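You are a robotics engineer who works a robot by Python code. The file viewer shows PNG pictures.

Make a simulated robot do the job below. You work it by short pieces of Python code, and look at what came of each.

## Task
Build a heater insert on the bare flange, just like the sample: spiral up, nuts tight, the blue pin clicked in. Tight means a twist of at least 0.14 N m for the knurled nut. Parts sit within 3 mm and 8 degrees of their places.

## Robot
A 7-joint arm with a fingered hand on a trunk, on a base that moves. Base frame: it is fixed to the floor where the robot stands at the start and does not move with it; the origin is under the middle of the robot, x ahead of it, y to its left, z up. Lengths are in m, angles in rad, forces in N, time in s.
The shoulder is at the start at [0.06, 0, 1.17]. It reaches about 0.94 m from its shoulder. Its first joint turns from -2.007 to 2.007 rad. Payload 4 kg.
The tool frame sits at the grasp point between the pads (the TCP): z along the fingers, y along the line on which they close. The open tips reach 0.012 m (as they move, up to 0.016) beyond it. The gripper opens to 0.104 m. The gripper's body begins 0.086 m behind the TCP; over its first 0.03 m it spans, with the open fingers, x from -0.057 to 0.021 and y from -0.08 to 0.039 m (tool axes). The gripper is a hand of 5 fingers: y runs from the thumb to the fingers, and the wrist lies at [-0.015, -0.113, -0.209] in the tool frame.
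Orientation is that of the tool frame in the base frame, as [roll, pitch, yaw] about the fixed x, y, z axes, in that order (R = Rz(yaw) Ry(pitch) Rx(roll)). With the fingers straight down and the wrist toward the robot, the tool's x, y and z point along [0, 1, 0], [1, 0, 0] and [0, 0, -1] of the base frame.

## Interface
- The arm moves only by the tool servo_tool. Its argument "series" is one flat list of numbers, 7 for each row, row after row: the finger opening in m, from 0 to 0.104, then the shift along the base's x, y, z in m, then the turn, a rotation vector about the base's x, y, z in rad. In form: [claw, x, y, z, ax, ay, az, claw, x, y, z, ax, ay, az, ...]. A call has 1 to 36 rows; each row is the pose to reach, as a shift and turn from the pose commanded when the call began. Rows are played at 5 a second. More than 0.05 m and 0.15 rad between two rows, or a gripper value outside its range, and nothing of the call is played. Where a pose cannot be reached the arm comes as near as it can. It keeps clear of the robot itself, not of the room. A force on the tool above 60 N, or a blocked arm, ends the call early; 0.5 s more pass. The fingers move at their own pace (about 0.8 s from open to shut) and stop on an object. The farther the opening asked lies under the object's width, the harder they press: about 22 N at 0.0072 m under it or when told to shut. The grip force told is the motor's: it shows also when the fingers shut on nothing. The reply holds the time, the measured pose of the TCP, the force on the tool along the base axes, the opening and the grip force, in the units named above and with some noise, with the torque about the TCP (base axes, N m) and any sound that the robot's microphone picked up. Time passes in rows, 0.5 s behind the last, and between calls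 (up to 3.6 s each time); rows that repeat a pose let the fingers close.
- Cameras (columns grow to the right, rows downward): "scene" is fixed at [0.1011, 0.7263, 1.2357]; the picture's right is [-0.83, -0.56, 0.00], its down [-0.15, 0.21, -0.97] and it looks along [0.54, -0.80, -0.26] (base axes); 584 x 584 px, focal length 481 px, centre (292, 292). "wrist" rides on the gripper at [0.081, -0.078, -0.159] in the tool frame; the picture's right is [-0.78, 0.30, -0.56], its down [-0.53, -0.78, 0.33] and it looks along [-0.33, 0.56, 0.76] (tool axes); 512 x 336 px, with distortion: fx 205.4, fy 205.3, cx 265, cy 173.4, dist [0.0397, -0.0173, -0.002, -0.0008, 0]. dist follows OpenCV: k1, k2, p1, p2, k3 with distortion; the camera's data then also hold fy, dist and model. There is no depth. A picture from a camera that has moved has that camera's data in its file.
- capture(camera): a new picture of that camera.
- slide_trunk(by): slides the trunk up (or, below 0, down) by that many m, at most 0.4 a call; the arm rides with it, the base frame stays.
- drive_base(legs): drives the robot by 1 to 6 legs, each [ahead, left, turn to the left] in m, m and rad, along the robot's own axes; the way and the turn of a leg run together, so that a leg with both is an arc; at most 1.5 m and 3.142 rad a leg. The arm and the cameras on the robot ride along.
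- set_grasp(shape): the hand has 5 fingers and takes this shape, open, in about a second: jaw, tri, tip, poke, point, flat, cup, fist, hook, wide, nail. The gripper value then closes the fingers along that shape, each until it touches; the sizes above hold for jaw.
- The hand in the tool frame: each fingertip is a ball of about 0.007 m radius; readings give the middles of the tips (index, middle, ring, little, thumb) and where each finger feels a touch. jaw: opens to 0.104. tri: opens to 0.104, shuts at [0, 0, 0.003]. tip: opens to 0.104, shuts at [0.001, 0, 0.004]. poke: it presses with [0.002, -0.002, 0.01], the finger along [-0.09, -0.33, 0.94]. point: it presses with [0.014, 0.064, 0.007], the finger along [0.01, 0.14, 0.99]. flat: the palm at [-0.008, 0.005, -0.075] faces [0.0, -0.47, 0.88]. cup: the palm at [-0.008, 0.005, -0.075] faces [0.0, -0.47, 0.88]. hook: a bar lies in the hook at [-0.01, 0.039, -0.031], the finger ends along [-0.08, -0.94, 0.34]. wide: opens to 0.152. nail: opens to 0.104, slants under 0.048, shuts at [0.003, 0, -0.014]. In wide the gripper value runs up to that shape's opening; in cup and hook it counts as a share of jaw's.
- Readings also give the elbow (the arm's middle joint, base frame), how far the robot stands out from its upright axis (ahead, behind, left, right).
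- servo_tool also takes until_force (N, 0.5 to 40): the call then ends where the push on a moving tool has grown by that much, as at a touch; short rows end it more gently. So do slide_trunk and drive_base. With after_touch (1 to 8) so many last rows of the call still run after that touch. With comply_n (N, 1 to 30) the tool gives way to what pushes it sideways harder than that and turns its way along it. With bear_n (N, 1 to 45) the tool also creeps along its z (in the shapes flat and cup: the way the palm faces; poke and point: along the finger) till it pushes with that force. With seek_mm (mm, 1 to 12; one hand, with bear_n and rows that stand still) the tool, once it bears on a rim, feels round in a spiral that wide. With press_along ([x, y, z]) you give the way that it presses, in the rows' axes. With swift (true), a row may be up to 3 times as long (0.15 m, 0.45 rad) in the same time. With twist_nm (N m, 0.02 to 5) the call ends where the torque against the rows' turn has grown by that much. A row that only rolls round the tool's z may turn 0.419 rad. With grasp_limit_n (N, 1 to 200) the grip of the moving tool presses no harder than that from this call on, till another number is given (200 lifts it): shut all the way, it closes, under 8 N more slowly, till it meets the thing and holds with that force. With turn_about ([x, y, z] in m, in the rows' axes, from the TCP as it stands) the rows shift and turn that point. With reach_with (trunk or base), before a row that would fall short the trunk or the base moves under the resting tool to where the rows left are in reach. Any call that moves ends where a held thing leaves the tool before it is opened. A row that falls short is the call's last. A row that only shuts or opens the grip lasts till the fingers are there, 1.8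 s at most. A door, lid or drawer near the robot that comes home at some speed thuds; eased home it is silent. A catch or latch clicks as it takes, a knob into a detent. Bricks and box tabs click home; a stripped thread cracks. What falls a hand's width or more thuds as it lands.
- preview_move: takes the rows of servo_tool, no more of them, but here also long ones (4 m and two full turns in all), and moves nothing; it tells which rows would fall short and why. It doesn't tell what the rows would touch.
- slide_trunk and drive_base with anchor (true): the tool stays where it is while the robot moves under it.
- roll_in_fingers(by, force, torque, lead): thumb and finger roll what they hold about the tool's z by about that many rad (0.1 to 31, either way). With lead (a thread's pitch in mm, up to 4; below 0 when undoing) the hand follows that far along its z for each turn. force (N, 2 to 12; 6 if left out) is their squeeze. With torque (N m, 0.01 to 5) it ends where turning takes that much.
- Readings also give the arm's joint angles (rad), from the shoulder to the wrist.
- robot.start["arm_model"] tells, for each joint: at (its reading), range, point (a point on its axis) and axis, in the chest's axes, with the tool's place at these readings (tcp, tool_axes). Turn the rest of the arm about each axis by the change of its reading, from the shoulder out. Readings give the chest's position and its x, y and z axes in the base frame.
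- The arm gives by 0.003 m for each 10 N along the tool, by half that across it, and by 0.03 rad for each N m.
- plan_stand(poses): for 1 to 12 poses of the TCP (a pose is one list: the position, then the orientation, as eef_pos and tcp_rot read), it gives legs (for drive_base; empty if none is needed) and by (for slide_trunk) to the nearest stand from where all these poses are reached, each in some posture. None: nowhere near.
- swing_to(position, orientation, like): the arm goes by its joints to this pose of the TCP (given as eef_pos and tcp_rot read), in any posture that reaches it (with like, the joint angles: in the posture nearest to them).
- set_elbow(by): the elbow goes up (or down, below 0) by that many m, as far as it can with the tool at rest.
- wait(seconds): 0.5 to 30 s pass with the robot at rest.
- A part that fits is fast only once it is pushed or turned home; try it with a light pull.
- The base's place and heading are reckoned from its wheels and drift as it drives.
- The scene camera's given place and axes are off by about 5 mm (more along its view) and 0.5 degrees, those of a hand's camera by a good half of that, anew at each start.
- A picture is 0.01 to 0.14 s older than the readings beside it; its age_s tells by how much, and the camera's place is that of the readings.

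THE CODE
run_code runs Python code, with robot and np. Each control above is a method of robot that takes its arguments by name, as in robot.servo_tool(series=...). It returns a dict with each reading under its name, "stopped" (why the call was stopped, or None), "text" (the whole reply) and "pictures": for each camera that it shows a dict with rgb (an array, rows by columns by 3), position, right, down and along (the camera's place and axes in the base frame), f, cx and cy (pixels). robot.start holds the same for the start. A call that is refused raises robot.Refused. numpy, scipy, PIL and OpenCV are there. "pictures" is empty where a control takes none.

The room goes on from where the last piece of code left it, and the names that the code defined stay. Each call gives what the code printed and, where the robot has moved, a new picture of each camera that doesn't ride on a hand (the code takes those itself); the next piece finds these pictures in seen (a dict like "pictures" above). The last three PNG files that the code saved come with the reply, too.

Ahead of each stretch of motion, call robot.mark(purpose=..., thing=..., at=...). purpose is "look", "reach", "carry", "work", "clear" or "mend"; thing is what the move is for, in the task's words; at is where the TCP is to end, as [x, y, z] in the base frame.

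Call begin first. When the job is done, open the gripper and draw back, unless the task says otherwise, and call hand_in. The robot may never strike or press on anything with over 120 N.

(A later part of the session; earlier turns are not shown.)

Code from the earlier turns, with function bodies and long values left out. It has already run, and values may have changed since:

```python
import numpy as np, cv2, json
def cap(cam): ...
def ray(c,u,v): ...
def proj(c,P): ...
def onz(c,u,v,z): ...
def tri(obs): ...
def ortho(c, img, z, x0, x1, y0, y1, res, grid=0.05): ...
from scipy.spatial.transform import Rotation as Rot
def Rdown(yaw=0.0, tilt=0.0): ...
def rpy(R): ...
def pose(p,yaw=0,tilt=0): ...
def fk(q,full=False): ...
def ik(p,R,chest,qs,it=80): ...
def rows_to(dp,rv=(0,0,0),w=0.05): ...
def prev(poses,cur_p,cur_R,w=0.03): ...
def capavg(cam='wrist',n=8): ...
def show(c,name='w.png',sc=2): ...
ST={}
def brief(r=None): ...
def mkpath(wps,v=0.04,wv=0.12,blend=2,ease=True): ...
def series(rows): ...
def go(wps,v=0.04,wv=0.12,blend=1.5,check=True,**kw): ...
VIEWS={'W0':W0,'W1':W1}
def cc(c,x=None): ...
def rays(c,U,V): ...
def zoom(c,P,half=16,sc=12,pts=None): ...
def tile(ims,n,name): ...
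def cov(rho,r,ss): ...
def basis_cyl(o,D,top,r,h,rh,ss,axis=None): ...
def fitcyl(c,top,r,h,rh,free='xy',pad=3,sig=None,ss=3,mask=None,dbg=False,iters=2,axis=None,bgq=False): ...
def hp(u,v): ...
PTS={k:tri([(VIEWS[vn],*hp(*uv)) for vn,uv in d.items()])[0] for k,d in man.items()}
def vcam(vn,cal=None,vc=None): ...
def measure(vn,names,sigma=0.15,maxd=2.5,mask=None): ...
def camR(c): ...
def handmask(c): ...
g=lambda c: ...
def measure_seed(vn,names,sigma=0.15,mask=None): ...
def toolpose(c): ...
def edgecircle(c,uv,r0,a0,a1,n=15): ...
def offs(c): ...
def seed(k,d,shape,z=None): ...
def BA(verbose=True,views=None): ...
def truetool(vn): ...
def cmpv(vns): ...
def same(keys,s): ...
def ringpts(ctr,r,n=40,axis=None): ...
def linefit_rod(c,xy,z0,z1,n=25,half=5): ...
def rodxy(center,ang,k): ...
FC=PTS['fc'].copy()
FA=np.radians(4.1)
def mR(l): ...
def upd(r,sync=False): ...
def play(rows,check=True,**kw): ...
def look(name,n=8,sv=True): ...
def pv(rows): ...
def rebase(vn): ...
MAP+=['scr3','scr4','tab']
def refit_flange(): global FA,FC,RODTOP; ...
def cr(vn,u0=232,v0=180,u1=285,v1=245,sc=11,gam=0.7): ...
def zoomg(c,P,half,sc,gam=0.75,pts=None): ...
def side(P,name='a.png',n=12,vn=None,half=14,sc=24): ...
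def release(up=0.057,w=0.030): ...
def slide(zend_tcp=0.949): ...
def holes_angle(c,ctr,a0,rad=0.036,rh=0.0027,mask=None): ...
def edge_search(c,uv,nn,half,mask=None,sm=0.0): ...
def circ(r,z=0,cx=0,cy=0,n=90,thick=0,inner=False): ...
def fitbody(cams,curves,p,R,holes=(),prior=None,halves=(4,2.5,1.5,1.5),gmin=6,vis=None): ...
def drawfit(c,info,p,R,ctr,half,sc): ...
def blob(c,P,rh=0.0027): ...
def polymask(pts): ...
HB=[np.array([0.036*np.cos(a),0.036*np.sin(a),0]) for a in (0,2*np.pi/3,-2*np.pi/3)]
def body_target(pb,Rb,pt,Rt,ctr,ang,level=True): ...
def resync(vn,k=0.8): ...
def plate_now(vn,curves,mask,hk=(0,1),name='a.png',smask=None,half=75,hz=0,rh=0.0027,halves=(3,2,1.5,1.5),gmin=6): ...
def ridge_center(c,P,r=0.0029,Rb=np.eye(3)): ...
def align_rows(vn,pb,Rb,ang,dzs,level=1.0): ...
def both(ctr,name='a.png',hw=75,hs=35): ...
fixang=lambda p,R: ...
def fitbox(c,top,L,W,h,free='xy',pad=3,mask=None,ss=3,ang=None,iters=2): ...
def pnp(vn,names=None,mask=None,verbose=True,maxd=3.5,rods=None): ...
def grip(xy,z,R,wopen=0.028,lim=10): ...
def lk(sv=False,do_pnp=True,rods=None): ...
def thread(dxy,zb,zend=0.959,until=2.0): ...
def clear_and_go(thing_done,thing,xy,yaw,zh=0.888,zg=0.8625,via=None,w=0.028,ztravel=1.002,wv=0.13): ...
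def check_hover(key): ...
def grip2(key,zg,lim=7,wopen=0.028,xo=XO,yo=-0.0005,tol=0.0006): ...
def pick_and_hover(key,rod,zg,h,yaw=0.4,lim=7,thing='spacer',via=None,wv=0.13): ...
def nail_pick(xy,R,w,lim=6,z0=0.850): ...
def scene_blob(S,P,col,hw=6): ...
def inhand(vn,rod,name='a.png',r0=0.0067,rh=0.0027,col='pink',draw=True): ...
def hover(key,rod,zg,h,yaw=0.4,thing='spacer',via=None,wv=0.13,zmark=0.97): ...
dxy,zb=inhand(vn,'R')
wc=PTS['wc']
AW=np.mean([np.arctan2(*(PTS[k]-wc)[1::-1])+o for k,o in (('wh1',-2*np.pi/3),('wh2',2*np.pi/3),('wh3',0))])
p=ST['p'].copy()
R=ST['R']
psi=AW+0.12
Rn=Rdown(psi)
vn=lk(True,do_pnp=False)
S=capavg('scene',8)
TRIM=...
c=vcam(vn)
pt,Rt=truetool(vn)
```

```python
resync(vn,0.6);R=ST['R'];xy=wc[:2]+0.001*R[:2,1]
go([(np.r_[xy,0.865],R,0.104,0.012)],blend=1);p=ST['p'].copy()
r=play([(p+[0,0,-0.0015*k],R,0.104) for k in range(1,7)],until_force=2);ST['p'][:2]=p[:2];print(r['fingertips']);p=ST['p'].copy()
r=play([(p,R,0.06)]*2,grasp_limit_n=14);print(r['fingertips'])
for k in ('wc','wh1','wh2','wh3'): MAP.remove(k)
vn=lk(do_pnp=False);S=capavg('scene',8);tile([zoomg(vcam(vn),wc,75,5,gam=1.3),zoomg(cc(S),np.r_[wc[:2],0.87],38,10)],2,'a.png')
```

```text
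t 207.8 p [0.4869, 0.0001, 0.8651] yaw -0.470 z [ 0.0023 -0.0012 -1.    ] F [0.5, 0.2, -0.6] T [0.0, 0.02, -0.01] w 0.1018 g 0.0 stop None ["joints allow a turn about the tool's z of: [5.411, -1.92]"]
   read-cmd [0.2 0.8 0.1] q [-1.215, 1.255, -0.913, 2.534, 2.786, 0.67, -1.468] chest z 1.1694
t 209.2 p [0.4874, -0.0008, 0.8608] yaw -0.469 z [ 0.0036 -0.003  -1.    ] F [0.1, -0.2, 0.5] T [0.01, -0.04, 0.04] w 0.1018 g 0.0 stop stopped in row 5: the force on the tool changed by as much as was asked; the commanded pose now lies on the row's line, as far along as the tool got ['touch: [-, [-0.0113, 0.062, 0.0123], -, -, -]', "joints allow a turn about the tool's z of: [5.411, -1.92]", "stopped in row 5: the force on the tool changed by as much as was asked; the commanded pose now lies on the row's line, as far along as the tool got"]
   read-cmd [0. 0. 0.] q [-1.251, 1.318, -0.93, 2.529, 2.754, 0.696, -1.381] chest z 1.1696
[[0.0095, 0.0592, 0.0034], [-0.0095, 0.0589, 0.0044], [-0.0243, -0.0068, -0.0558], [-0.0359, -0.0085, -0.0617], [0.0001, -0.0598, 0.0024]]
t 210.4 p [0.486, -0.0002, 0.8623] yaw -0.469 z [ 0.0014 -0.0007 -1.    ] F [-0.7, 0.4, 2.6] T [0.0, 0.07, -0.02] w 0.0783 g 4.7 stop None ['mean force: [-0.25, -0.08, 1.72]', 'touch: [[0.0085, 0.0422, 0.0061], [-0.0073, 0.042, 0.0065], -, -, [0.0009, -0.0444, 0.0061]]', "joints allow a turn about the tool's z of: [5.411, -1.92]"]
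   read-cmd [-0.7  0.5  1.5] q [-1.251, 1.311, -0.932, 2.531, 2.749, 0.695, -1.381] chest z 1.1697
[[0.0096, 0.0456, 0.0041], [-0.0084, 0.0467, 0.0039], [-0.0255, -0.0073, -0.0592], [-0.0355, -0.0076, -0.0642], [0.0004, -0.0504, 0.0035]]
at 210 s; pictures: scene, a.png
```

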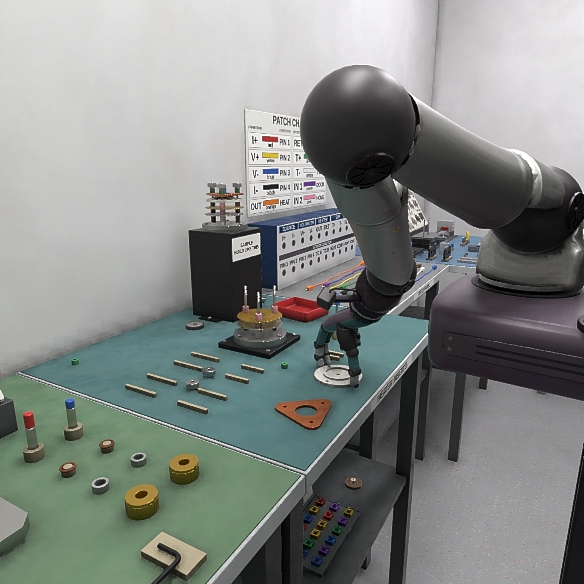

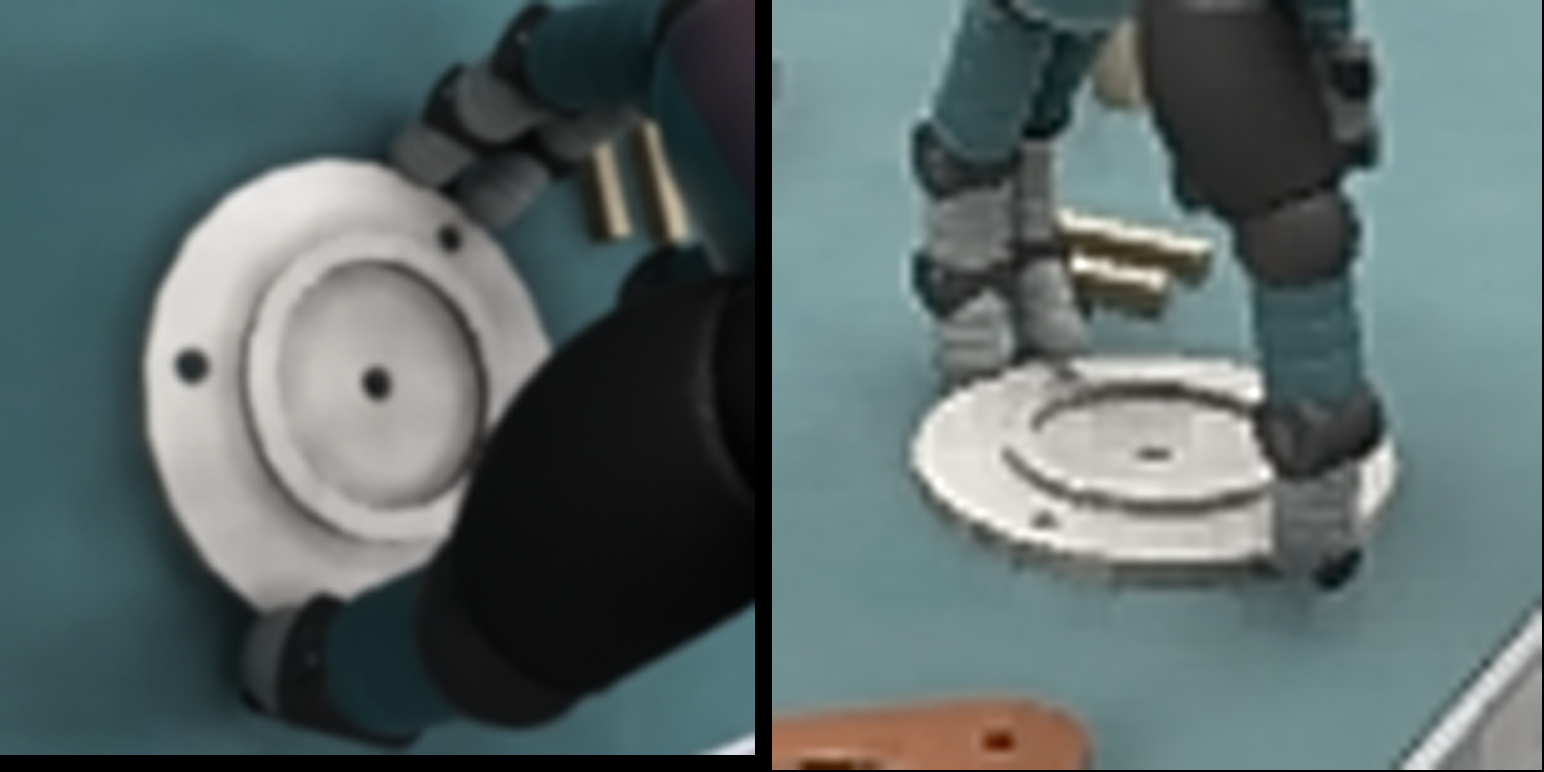

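```python
robot.mark(purpose='carry',thing='white plate',at=[0.707,-0.054,0.942])
p=ST['p'].copy();R=ST['R']
r=play([(p+[0,0,z],R,0.06) for z in (0.002,0.005,0.008,0.010,0.010)]);print(r['fingertips'])
WP=[circ(0.044,thick=0.006,n=120),circ(0.0273,z=0.004,n=60),circ(0.023,z=0.004,n=60,inner=True)]
WP[0]['thick']=0.0
def white_now(vn,p0,R0,name='a.png',hk=(0,1),scene=True,mask=None):
    c=vcam(vn);pt,Rt=truetool(vn);mask=TRI2 if mask is None else mask
    hs=[(0,b,blob(c,p0+R0@b,0.0028)[0]) for b in [HB[k] for k in hk]+[np.zeros(3)]]
    cams=[(c,mask,1)]
    p_,R_,info=fitbody(cams,WP,p0,R0,holes=hs,halves=(3,2,1.5,1.5),gmin=5)
    ang=np.arctan2(R_[1,0],R_[0,0]);da=(FA-ang+np.pi/3)%(2*np.pi/3)-np.pi/3
    print(vn,p_,'normal',R_[:,2],'turn needed %.2f deg'%np.degrees(da),'tool',(Rt.T@(p_-pt)*1e3).round(1),'to centre',((FC[:2]-p_[:2])*1e3).round(2))
    print('   ',[(len(r_),round(float(np.median(r_)),2),round(float(np.std(r_)),2)) for r_ in info['res'] if len(r_)],[(proj(c,R_@b+p_)[0]-uv).round(2) for _,b,uv in hs])
    S=capavg('scene',10);cs=cc(S);VIEWS[vn]['S']=S
    pts=np.vstack([WP[0]['P'][::3]@R_.T+p_,WP[0]['P'][::3]@R_.T+p_-0.006*R_[:,2],np.array([R_@b+p_ for b in HB])])
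    tile([drawfit(c,info,p_,R_,p_,62,6),zoomg(cs,p_,31,12,pts=pts)],2,name)
    return p_,R_,ang+da
TRI2=polymask([(512,130),(300,130),(280,140),(258,160),(258,172),(280,190),(287,185),(305,180),(305,195),(285,208),(268,238),(266,250),(248,258),(228,258),(224,280),(225,298),(265,292),(300,272),(340,255),(380,336),(512,336)])
vn=lk(do_pnp=False);pt,Rt=truetool(vn)
p_,R_,ang=white_now(vn,pt+Rt@[0,-0.001,0.006],Rot.from_euler('z',AW).as_matrix())
```

```text
t 211.8 p [0.4858, -0.0009, 0.8702] yaw -0.469 z [ 0.0014 -0.0007 -1.    ] F [-1.1, 0.3, 3.0] T [0.0, 0.05, 0.0] w 0.0465 g 4.9 stop stopped in row 5: the held thing left the tool; the commanded pose is now the measured one ['touch: [[0.0071, 0.028, 0.0088], -, -, -, [0.0001, -0.0256, 0.0089]]', "joints allow a turn about the tool's z of: [5.585, -1.92]", 'stopped in row 5: the held thing left the tool; the commanded pose is now the measured one']
   read-cmd [0. 0. 0.] q [-1.285, 1.325, -0.976, 2.539, 2.684, 0.705, -1.312] chest z 1.1719
[[0.0089, 0.0312, 0.0046], [-0.0082, 0.0309, 0.0036], [-0.0253, -0.0055, -0.062], [-0.0371, -0.0075, -0.068], [0.0003, -0.027, 0.0029]]
W66 [ 0.4872 -0.0018  0.8557] normal [-0.0032  0.0026  1.    ] turn needed 37.94 deg tool [-0.5  1.4 14.4] to centre [220.   -52.52]
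    [(58, 0.0, 0.12), (27, -0.32, 0.25), (44, -0.15, 0.2)] [array([-0.3 , -1.59]), array([ 0.  , -0.02]), array([-0.02, -0.03])]
at 212 s; pictures: scene, a.png
```

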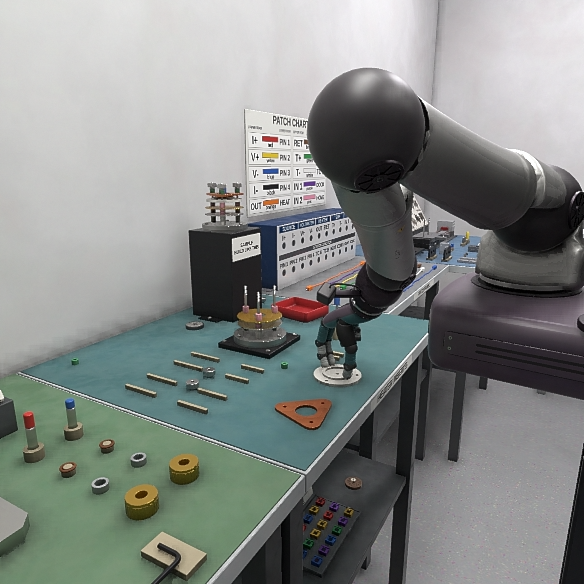

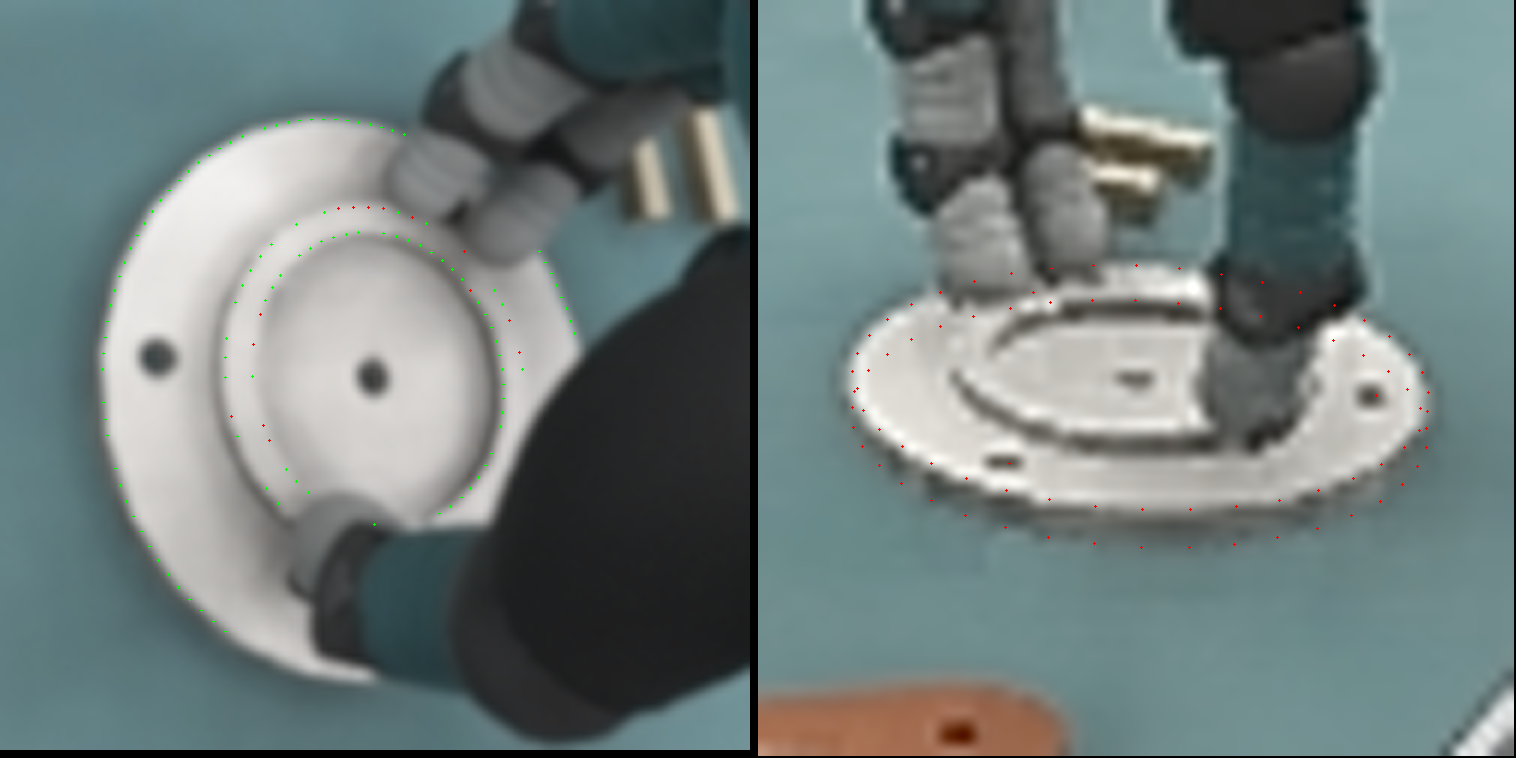

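```python
robot.mark(purpose='mend',thing='white plate',at=[0.4872,-0.0018,0.859])
PTS['wc']=p_.copy();AW=np.arctan2(R_[1,0],R_[0,0]);wc=p_.copy()
R=ST['R']=Rdown(psi);p=ST['p'].copy();xy=wc[:2]+0.0006*R[:2,1]
play([(p+[0,0,0.001],R,0.08),(np.r_[xy,p[2]+0.001],R,0.104),(np.r_[xy,p[2]],R,0.104),(np.r_[xy,0.865],R,0.104),(np.r_[xy,0.862],R,0.098)],grasp_limit_n=22);print(ST['r']['fingertips'])
p=ST['p'].copy()
r=play([(p,R,0.098)]*5,bear_n=12);ST['p'][:2]=p[:2];print(r['fingertips'])
vn=lk(do_pnp=False);S=capavg('scene',8);tile([zoomg(vcam(vn),wc,75,5,gam=1.3),zoomg(cc(S),np.r_[wc[:2],0.87],38,10)],2,'a.png')
```

```text
t 213.4 p [0.4888, -0.0016, 0.8616] yaw -0.469 z [ 0.0032 -0.0016 -1.    ] F [-0.2, 0.0, 0.7] T [0.03, -0.03, 0.0] w 0.0968 g 0.0 stop None ["joints allow a turn about the tool's z of: [5.411, -0.873]"]
   read-cmd [ 1.1  0.5 -0.4] q [-1.29, 1.381, -0.967, 2.524, 2.695, 0.73, -1.276] chest z 1.1719
[[0.0087, 0.0542, 0.0042], [-0.0091, 0.0569, 0.0043], [-0.0246, -0.0074, -0.0564], [-0.0369, -0.0081, -0.063], [-0.0003, -0.0566, 0.0015]]
t 214.5 p [0.4883, -0.0008, 0.8602] yaw -0.470 z [ 0.0183 -0.0116 -0.9998] F [-1.0, 1.2, 13.5] T [-0.38, -0.48, -0.03] w 0.0956 g 0.0 stop None ['mean force: [-0.87, 0.75, 9.47]', 'touch: [-, [-0.0104, 0.0584, 0.0123], -, -, [0.0006, -0.0565, 0.0086]]', "joints allow a turn about the tool's z of: [5.411, -0.698]"]
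   read-cmd [0. 0. 0.] q [-1.307, 1.403, -0.953, 2.524, 2.731, 0.726, -1.271] chest z 1.1719
[[0.0087, 0.0542, 0.0042], [-0.0093, 0.0553, 0.0041], [-0.0246, -0.0074, -0.0564], [-0.0369, -0.0081, -0.063], [-0.0003, -0.0566, 0.0015]]
at 215 s; pictures: scene, a.png
```

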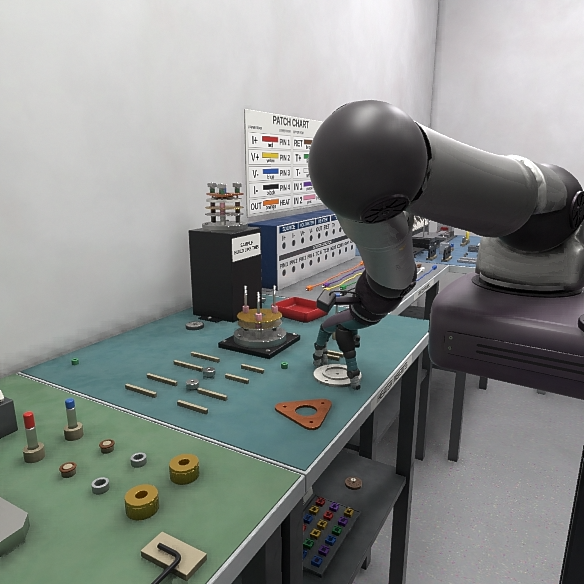

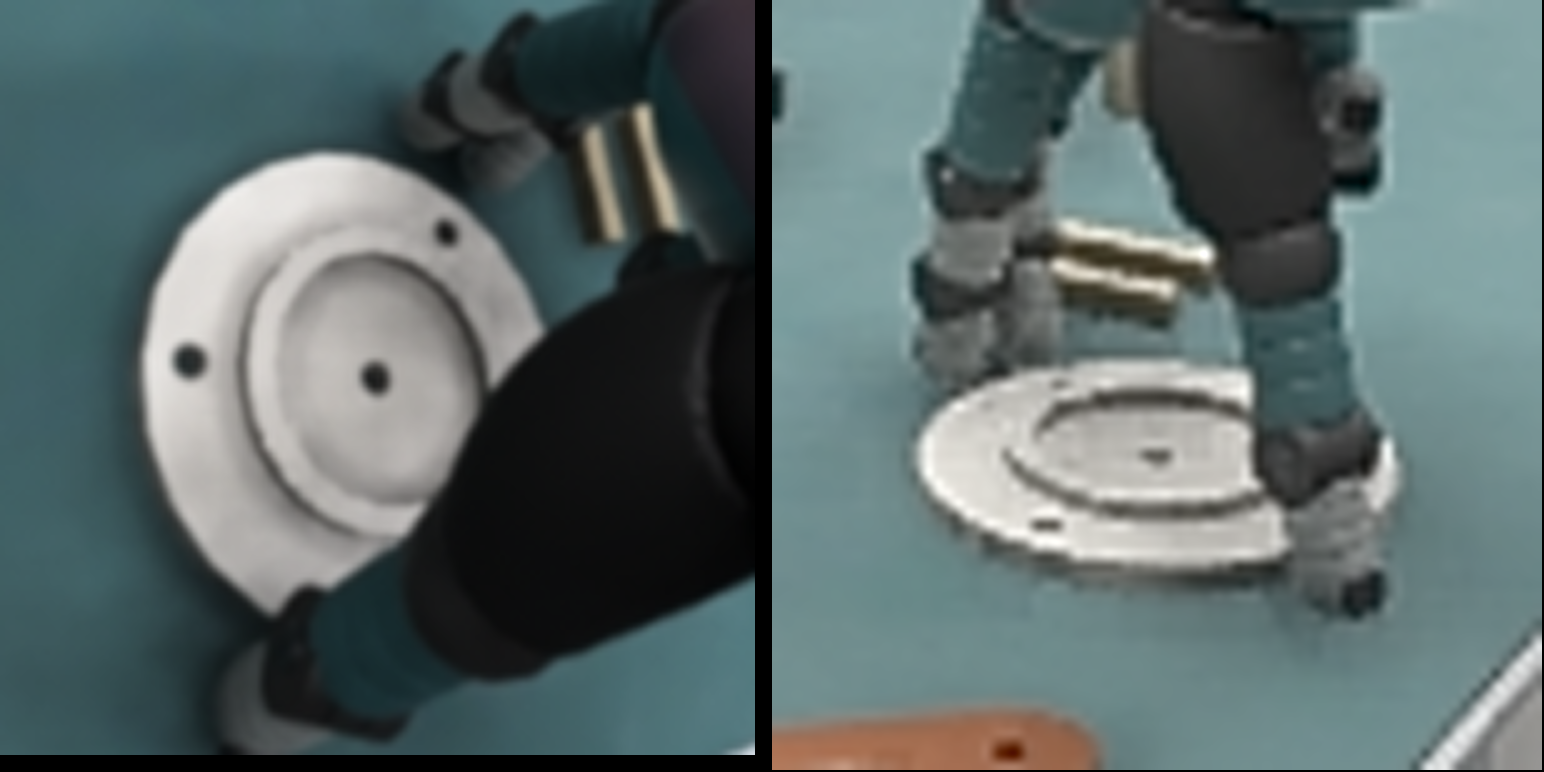

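```python
p=ST['p'].copy();R=ST['R']=Rdown(psi)
r=play([(p,R,0.0)]*3,bear_n=12,grasp_limit_n=22);ST['p'][:2]=p[:2];print(r['fingertips'])
vn=lk(do_pnp=False);S=capavg('scene',8);tile([zoomg(vcam(vn),wc,75,5,gam=1.3),zoomg(cc(S),np.r_[wc[:2],0.87],38,10)],2,'a.png')
```

```text
t 215.7 p [0.4893, -0.002, 0.8592] yaw -0.469 z [ 0.0112 -0.0057 -0.9999] F [1.5, -0.2, 12.8] T [-0.11, -0.07, 0.04] w 0.0849 g 21.7 stop None ['mean force: [0.91, -0.22, 11.78]', 'touch: [[0.0086, 0.0441, 0.0066], [-0.0113, 0.0563, 0.0114], -, -, [0.0025, -0.0561, 0.0081]]', "joints allow a turn about the tool's z of: [5.411, -0.698]"]
   read-cmd [0. 0. 0.] q [-1.295, 1.398, -0.958, 2.522, 2.716, 0.733, -1.272] chest z 1.1715
[[0.0088, 0.0458, 0.0041], [-0.0079, 0.0547, 0.0029], [-0.0246, -0.0074, -0.0564], [-0.0369, -0.0081, -0.063], [0.0008, -0.0531, 0.0034]]
at 216 s; pictures: scene, a.png
```

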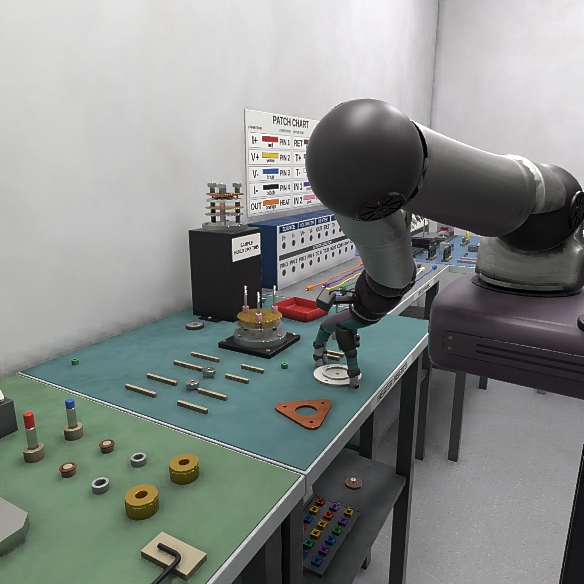

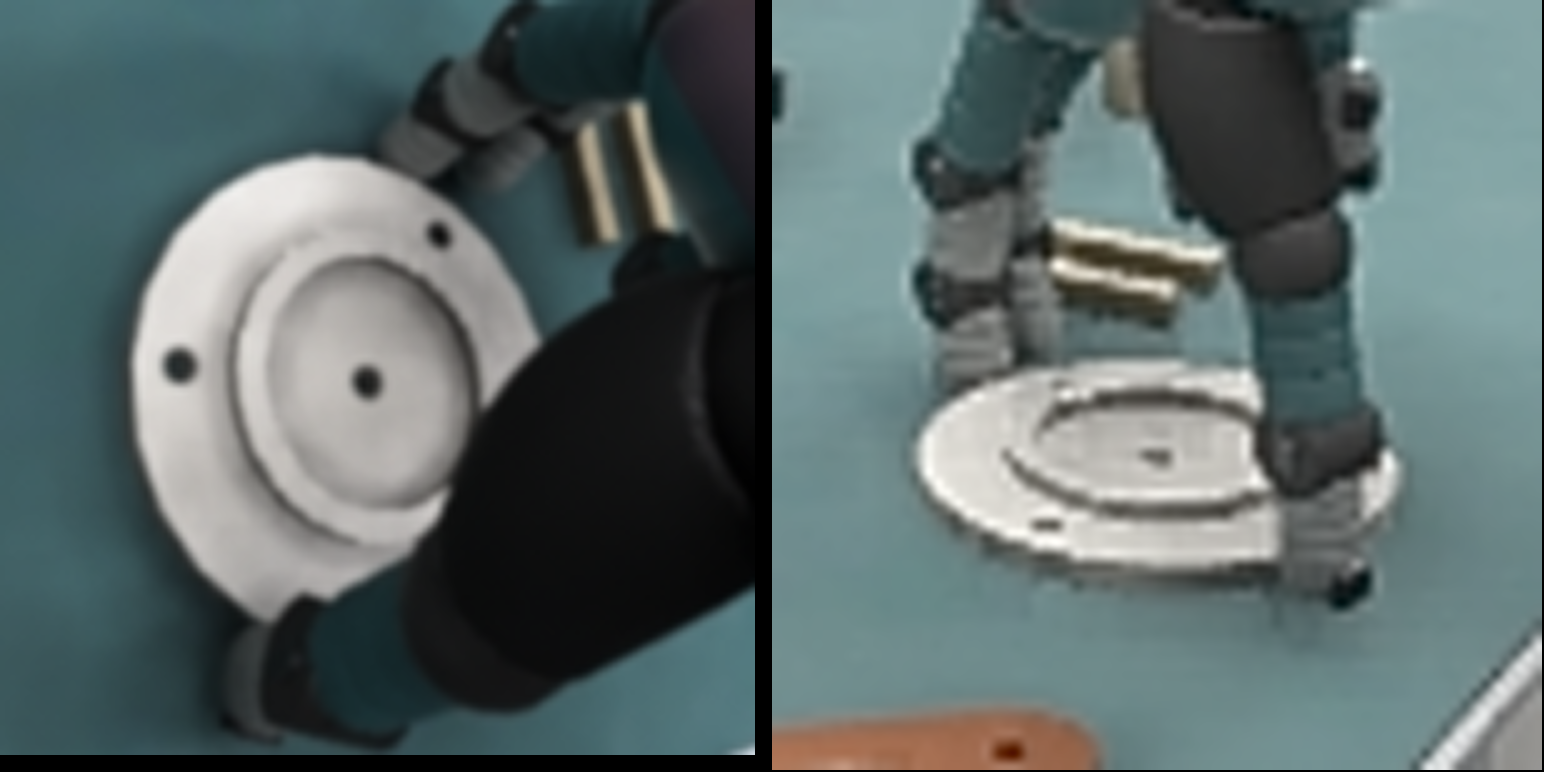

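```python
p=ST['p'].copy();R=ST['R']=Rdown(psi)
r=play([(p,R,0.0)]*4,bear_n=2);ST['p'][:2]=p[:2];print(r['fingertips'])
vn=lk(do_pnp=False);S=capavg('scene',8);tile([zoomg(vcam(vn),wc,75,5,gam=1.3),zoomg(cc(S),np.r_[wc[:2],0.87],38,10)],2,'a.png')
```

```text
t 217.1 p [0.4887, -0.0013, 0.8665] yaw -0.473 z [ 0.0019  0.0002 -1.    ] F [-1.0, 1.1, 7.6] T [-0.02, 0.02, -0.01] w 0.0732 g 17.7 stop None ['mean force: [-0.86, 0.41, 11.35]', 'touch: [[0.0071, 0.0431, 0.0113], [-0.0064, 0.0428, 0.0109], -, -, [-0.0029, -0.041, 0.0108]]', "joints allow a turn about the tool's z of: [5.585, -0.873]"]
   read-cmd [0. 0. 0.] q [-1.29, 1.365, -0.979, 2.531, 2.674, 0.724, -1.272] chest z 1.1714
[[0.0079, 0.0408, 0.0045], [-0.0096, 0.0442, 0.0046], [-0.025, -0.0046, -0.0632], [-0.0355, -0.0077, -0.0678], [-0.0022, -0.0388, 0.0043]]
at 217 s; pictures: scene, a.png
```

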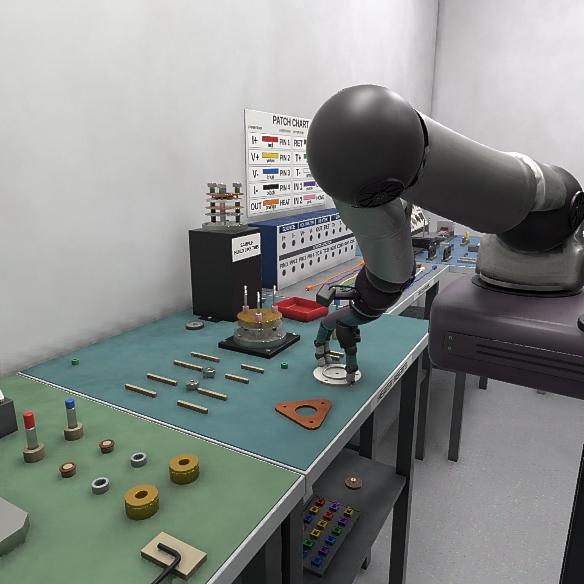

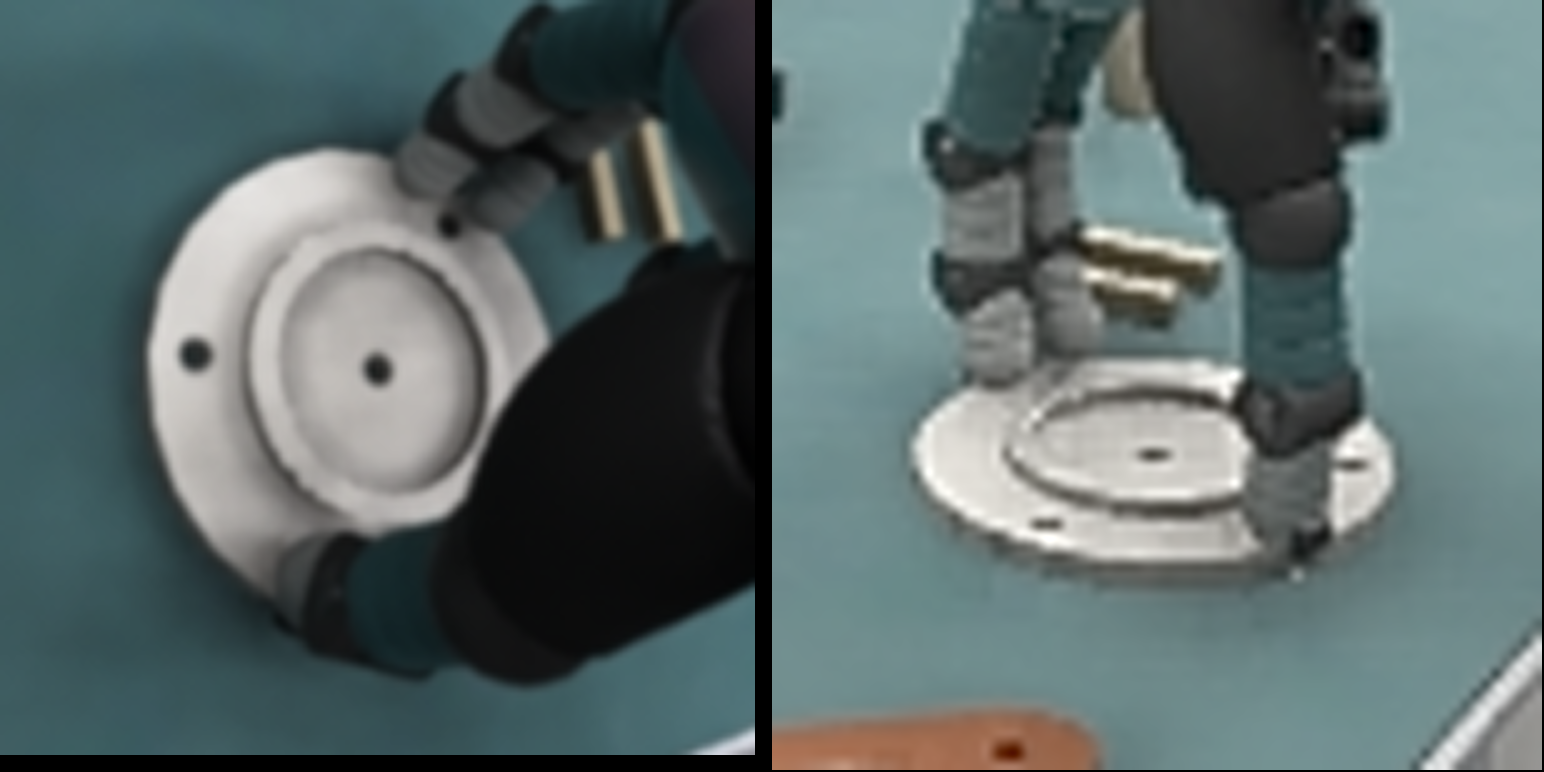

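```python
p=ST['p'].copy()-[0,0,0.002];ST['p']=p.copy();R=ST['R']=Rdown(psi)
r=play([(p+[0,0,z],R,0.0) for z in (0.0015,0.003,0.005,0.007,0.008)]);print(r['fingertips'])
vn=lk(do_pnp=False);pt,Rt=truetool(vn)
p_,R_,ang=white_now(vn,pt+Rt@[0,0.0,0.011],Rot.from_euler('z',AW).as_matrix())
```

```text
t 218.4 p [0.4872, -0.0015, 0.8712] yaw -0.467 z [ 0.0028 -0.0025 -1.    ] F [0.0, -0.9, -1.2] T [-0.01, 0.03, -0.02] w 0.0731 g 21.8 stop None ['touch: [[0.0067, 0.0437, 0.011], [-0.0062, 0.0444, 0.0121], -, -, [-0.0052, -0.0424, 0.0109]]', "joints allow a turn about the tool's z of: [5.585, -1.92]"]
   read-cmd [-0.5  0.6 -1.3] q [-1.293, 1.349, -0.997, 2.538, 2.655, 0.721, -1.274] chest z 1.1714
[[0.0091, 0.0403, 0.0039], [-0.0083, 0.0437, 0.0046], [-0.0249, -0.0048, -0.0661], [-0.0375, -0.0058, -0.0698], [-0.0022, -0.0388, 0.0043]]
W70 [ 0.4888 -0.0021  0.8606] normal [-0.0036 -0.0098  0.9999] turn needed 36.97 deg tool [ 0.1  1.1 10.9] to centre [218.4  -52.21]
    [(50, 0.04, 0.13), (26, -0.46, 0.21), (53, -0.12, 0.21)] [array([-0.26,  0.01]), array([ 0.07, -0.01]), array([ 0.07, -0.07])]
at 218 s; pictures: scene, a.png
```

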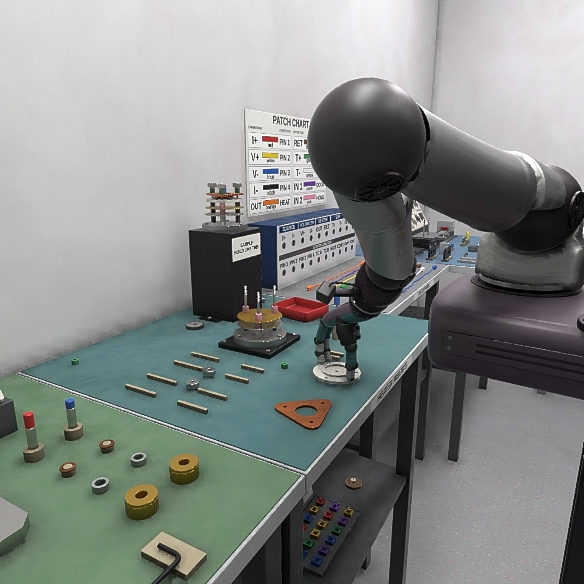

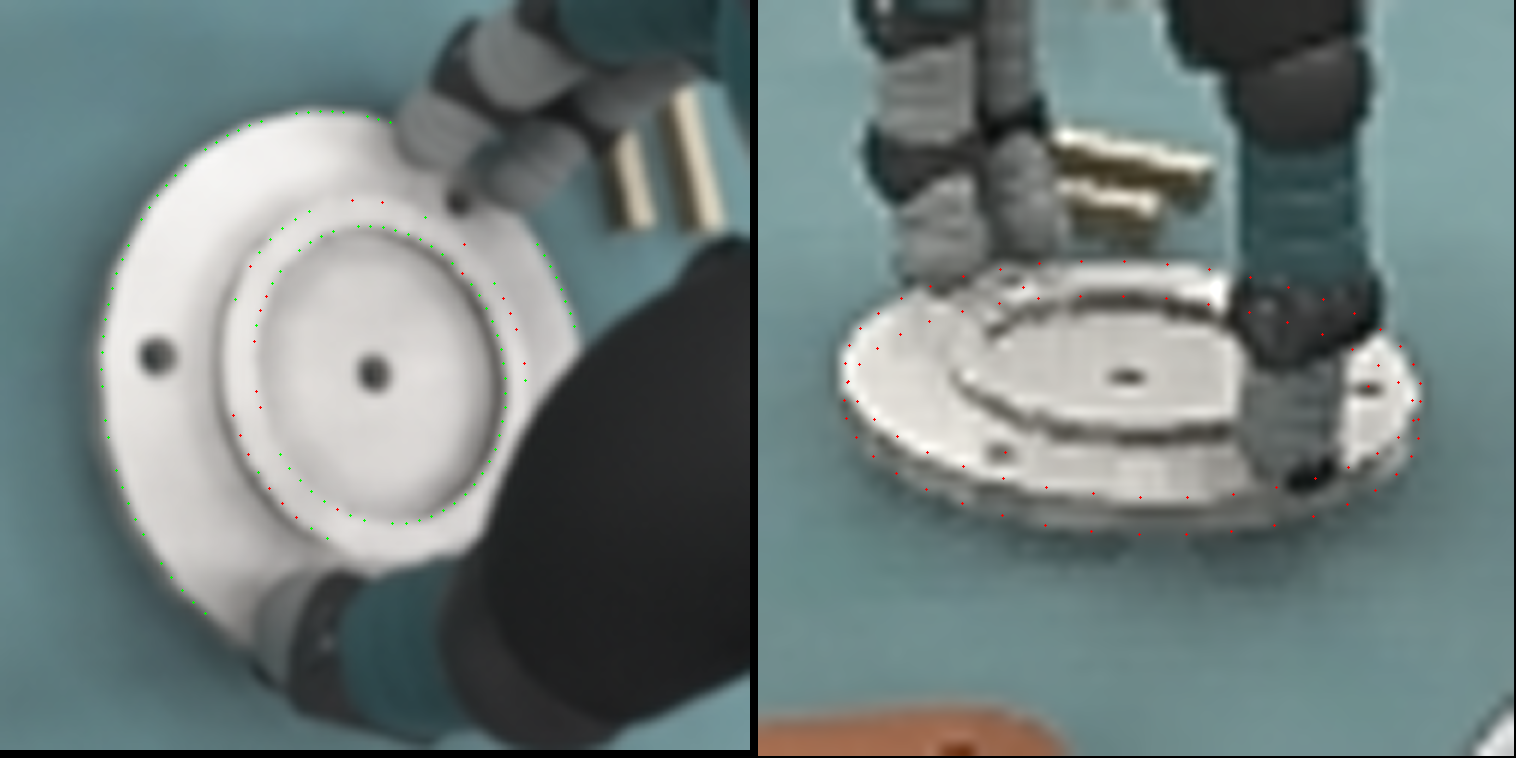

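```python
A=VIEWS[vn];pA=truetool(vn)[1].T@(p_-truetool(vn)[0])
r=upd(robot.wait(seconds=4));brief();print(r['fingertips'])
vn=lk(do_pnp=False);B=VIEWS[vn];pt,Rt=truetool(vn)
p_,R_,ang=white_now(vn,p_,R_)
print('creep mm',(Rt.T@(p_-pt)-pA)*1e3)
for nm,(u,v) in dict(h1=(208,217),c=(244,220),h0=(258,191)).items():
    o=[]
    for X in (A,B):
        I=X['f32'].mean(2)[v-5:v+6,u-5:u+6];w=np.clip(np.median(I)-15-I,0,None);V,U=np.mgrid[-5:6,-5:6];o.append([(w*U).sum()/w.sum(),(w*V).sum()/w.sum()])
    print(nm,np.array(o[0]),np.array(o[1])-o[0])
```

```text
t 222.4 p [0.4871, -0.0015, 0.871] yaw -0.467 z [ 0.001  -0.0016 -1.    ] F [-0.3, -0.6, -0.5] T [0.0, -0.01, 0.02] w 0.0731 g 21.9 stop None ['mean force: [0.03, 0.04, -1.43]', 'touch: [[0.0075, 0.0445, 0.0113], [-0.0059, 0.0437, 0.0122], -, -, [-0.0055, -0.0423, 0.0111]]']
[[0.0091, 0.0403, 0.0039], [-0.0083, 0.0437, 0.0046], [-0.0249, -0.0048, -0.0661], [-0.0375, -0.0058, -0.0698], [-0.0022, -0.0388, 0.0043]]
W71 [ 0.4887 -0.0021  0.8604] normal [-0.0035 -0.0089  1.    ] turn needed 36.96 deg tool [ 0.1  1.1 11. ] to centre [218.45 -52.2 ]
    [(49, 0.06, 0.14), (30, -0.44, 0.22), (54, -0.06, 0.22)] [array([-0.27,  0.01]), array([ 0.03, -0.02]), array([ 0.04, -0.09])]
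creep mm [0.0086 0.0191 0.0548]
h1 [-3.3959  0.146 ] [-0.0381  0.0204]
c [-3.1969  4.7979] [0.1707 0.0513]
h0 [1.811  0.5667] [ 0.0029 -0.0204]
at 222 s; pictures: scene, a.png
```

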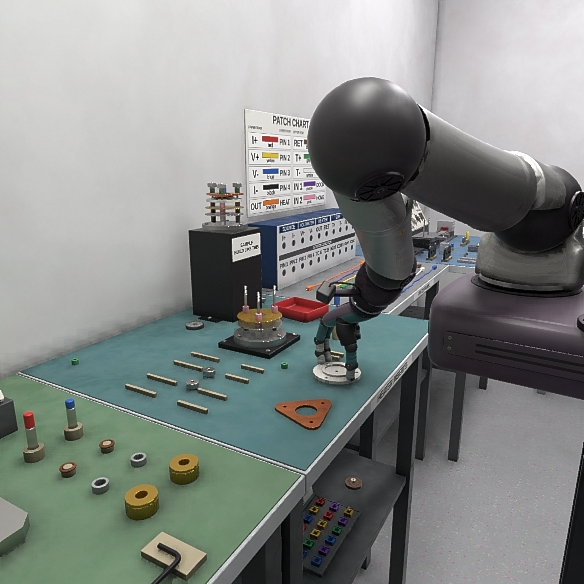

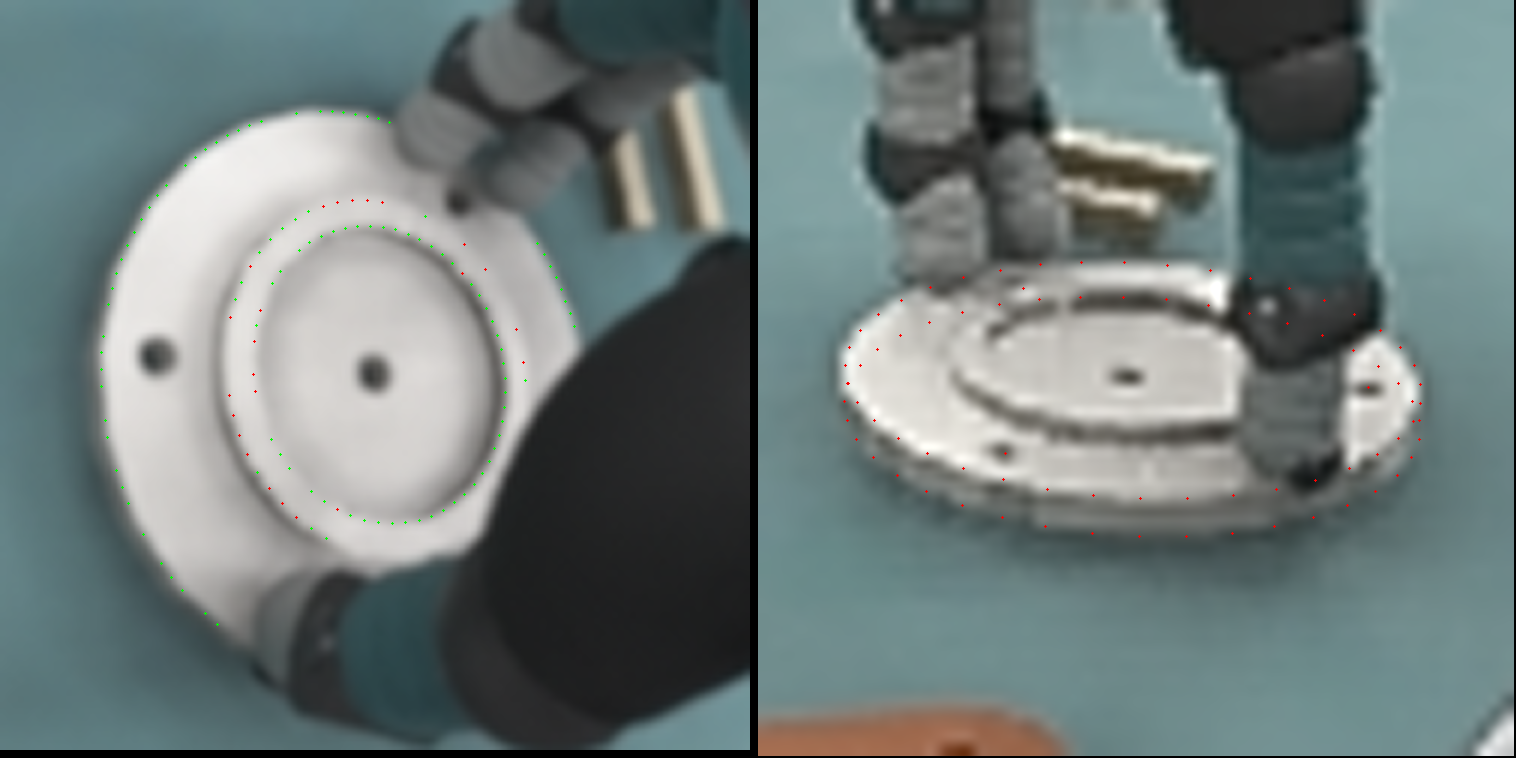

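```python
import inspect
from PIL import Image
S=capavg('scene',6)
Image.fromarray(np.clip(S['rgb'],0,255).astype(np.uint8)).resize((1168,1168),Image.LANCZOS).save('s.png')
W=robot.capture(camera='wrist')
w=W['pictures']['wrist'] if 'pictures' in W else W
Image.fromarray(w['rgb'].astype(np.uint8)).resize((1280,840),Image.LANCZOS).save('w.png')
```

```text
at 222 s; pictures: s.png, w.png
```

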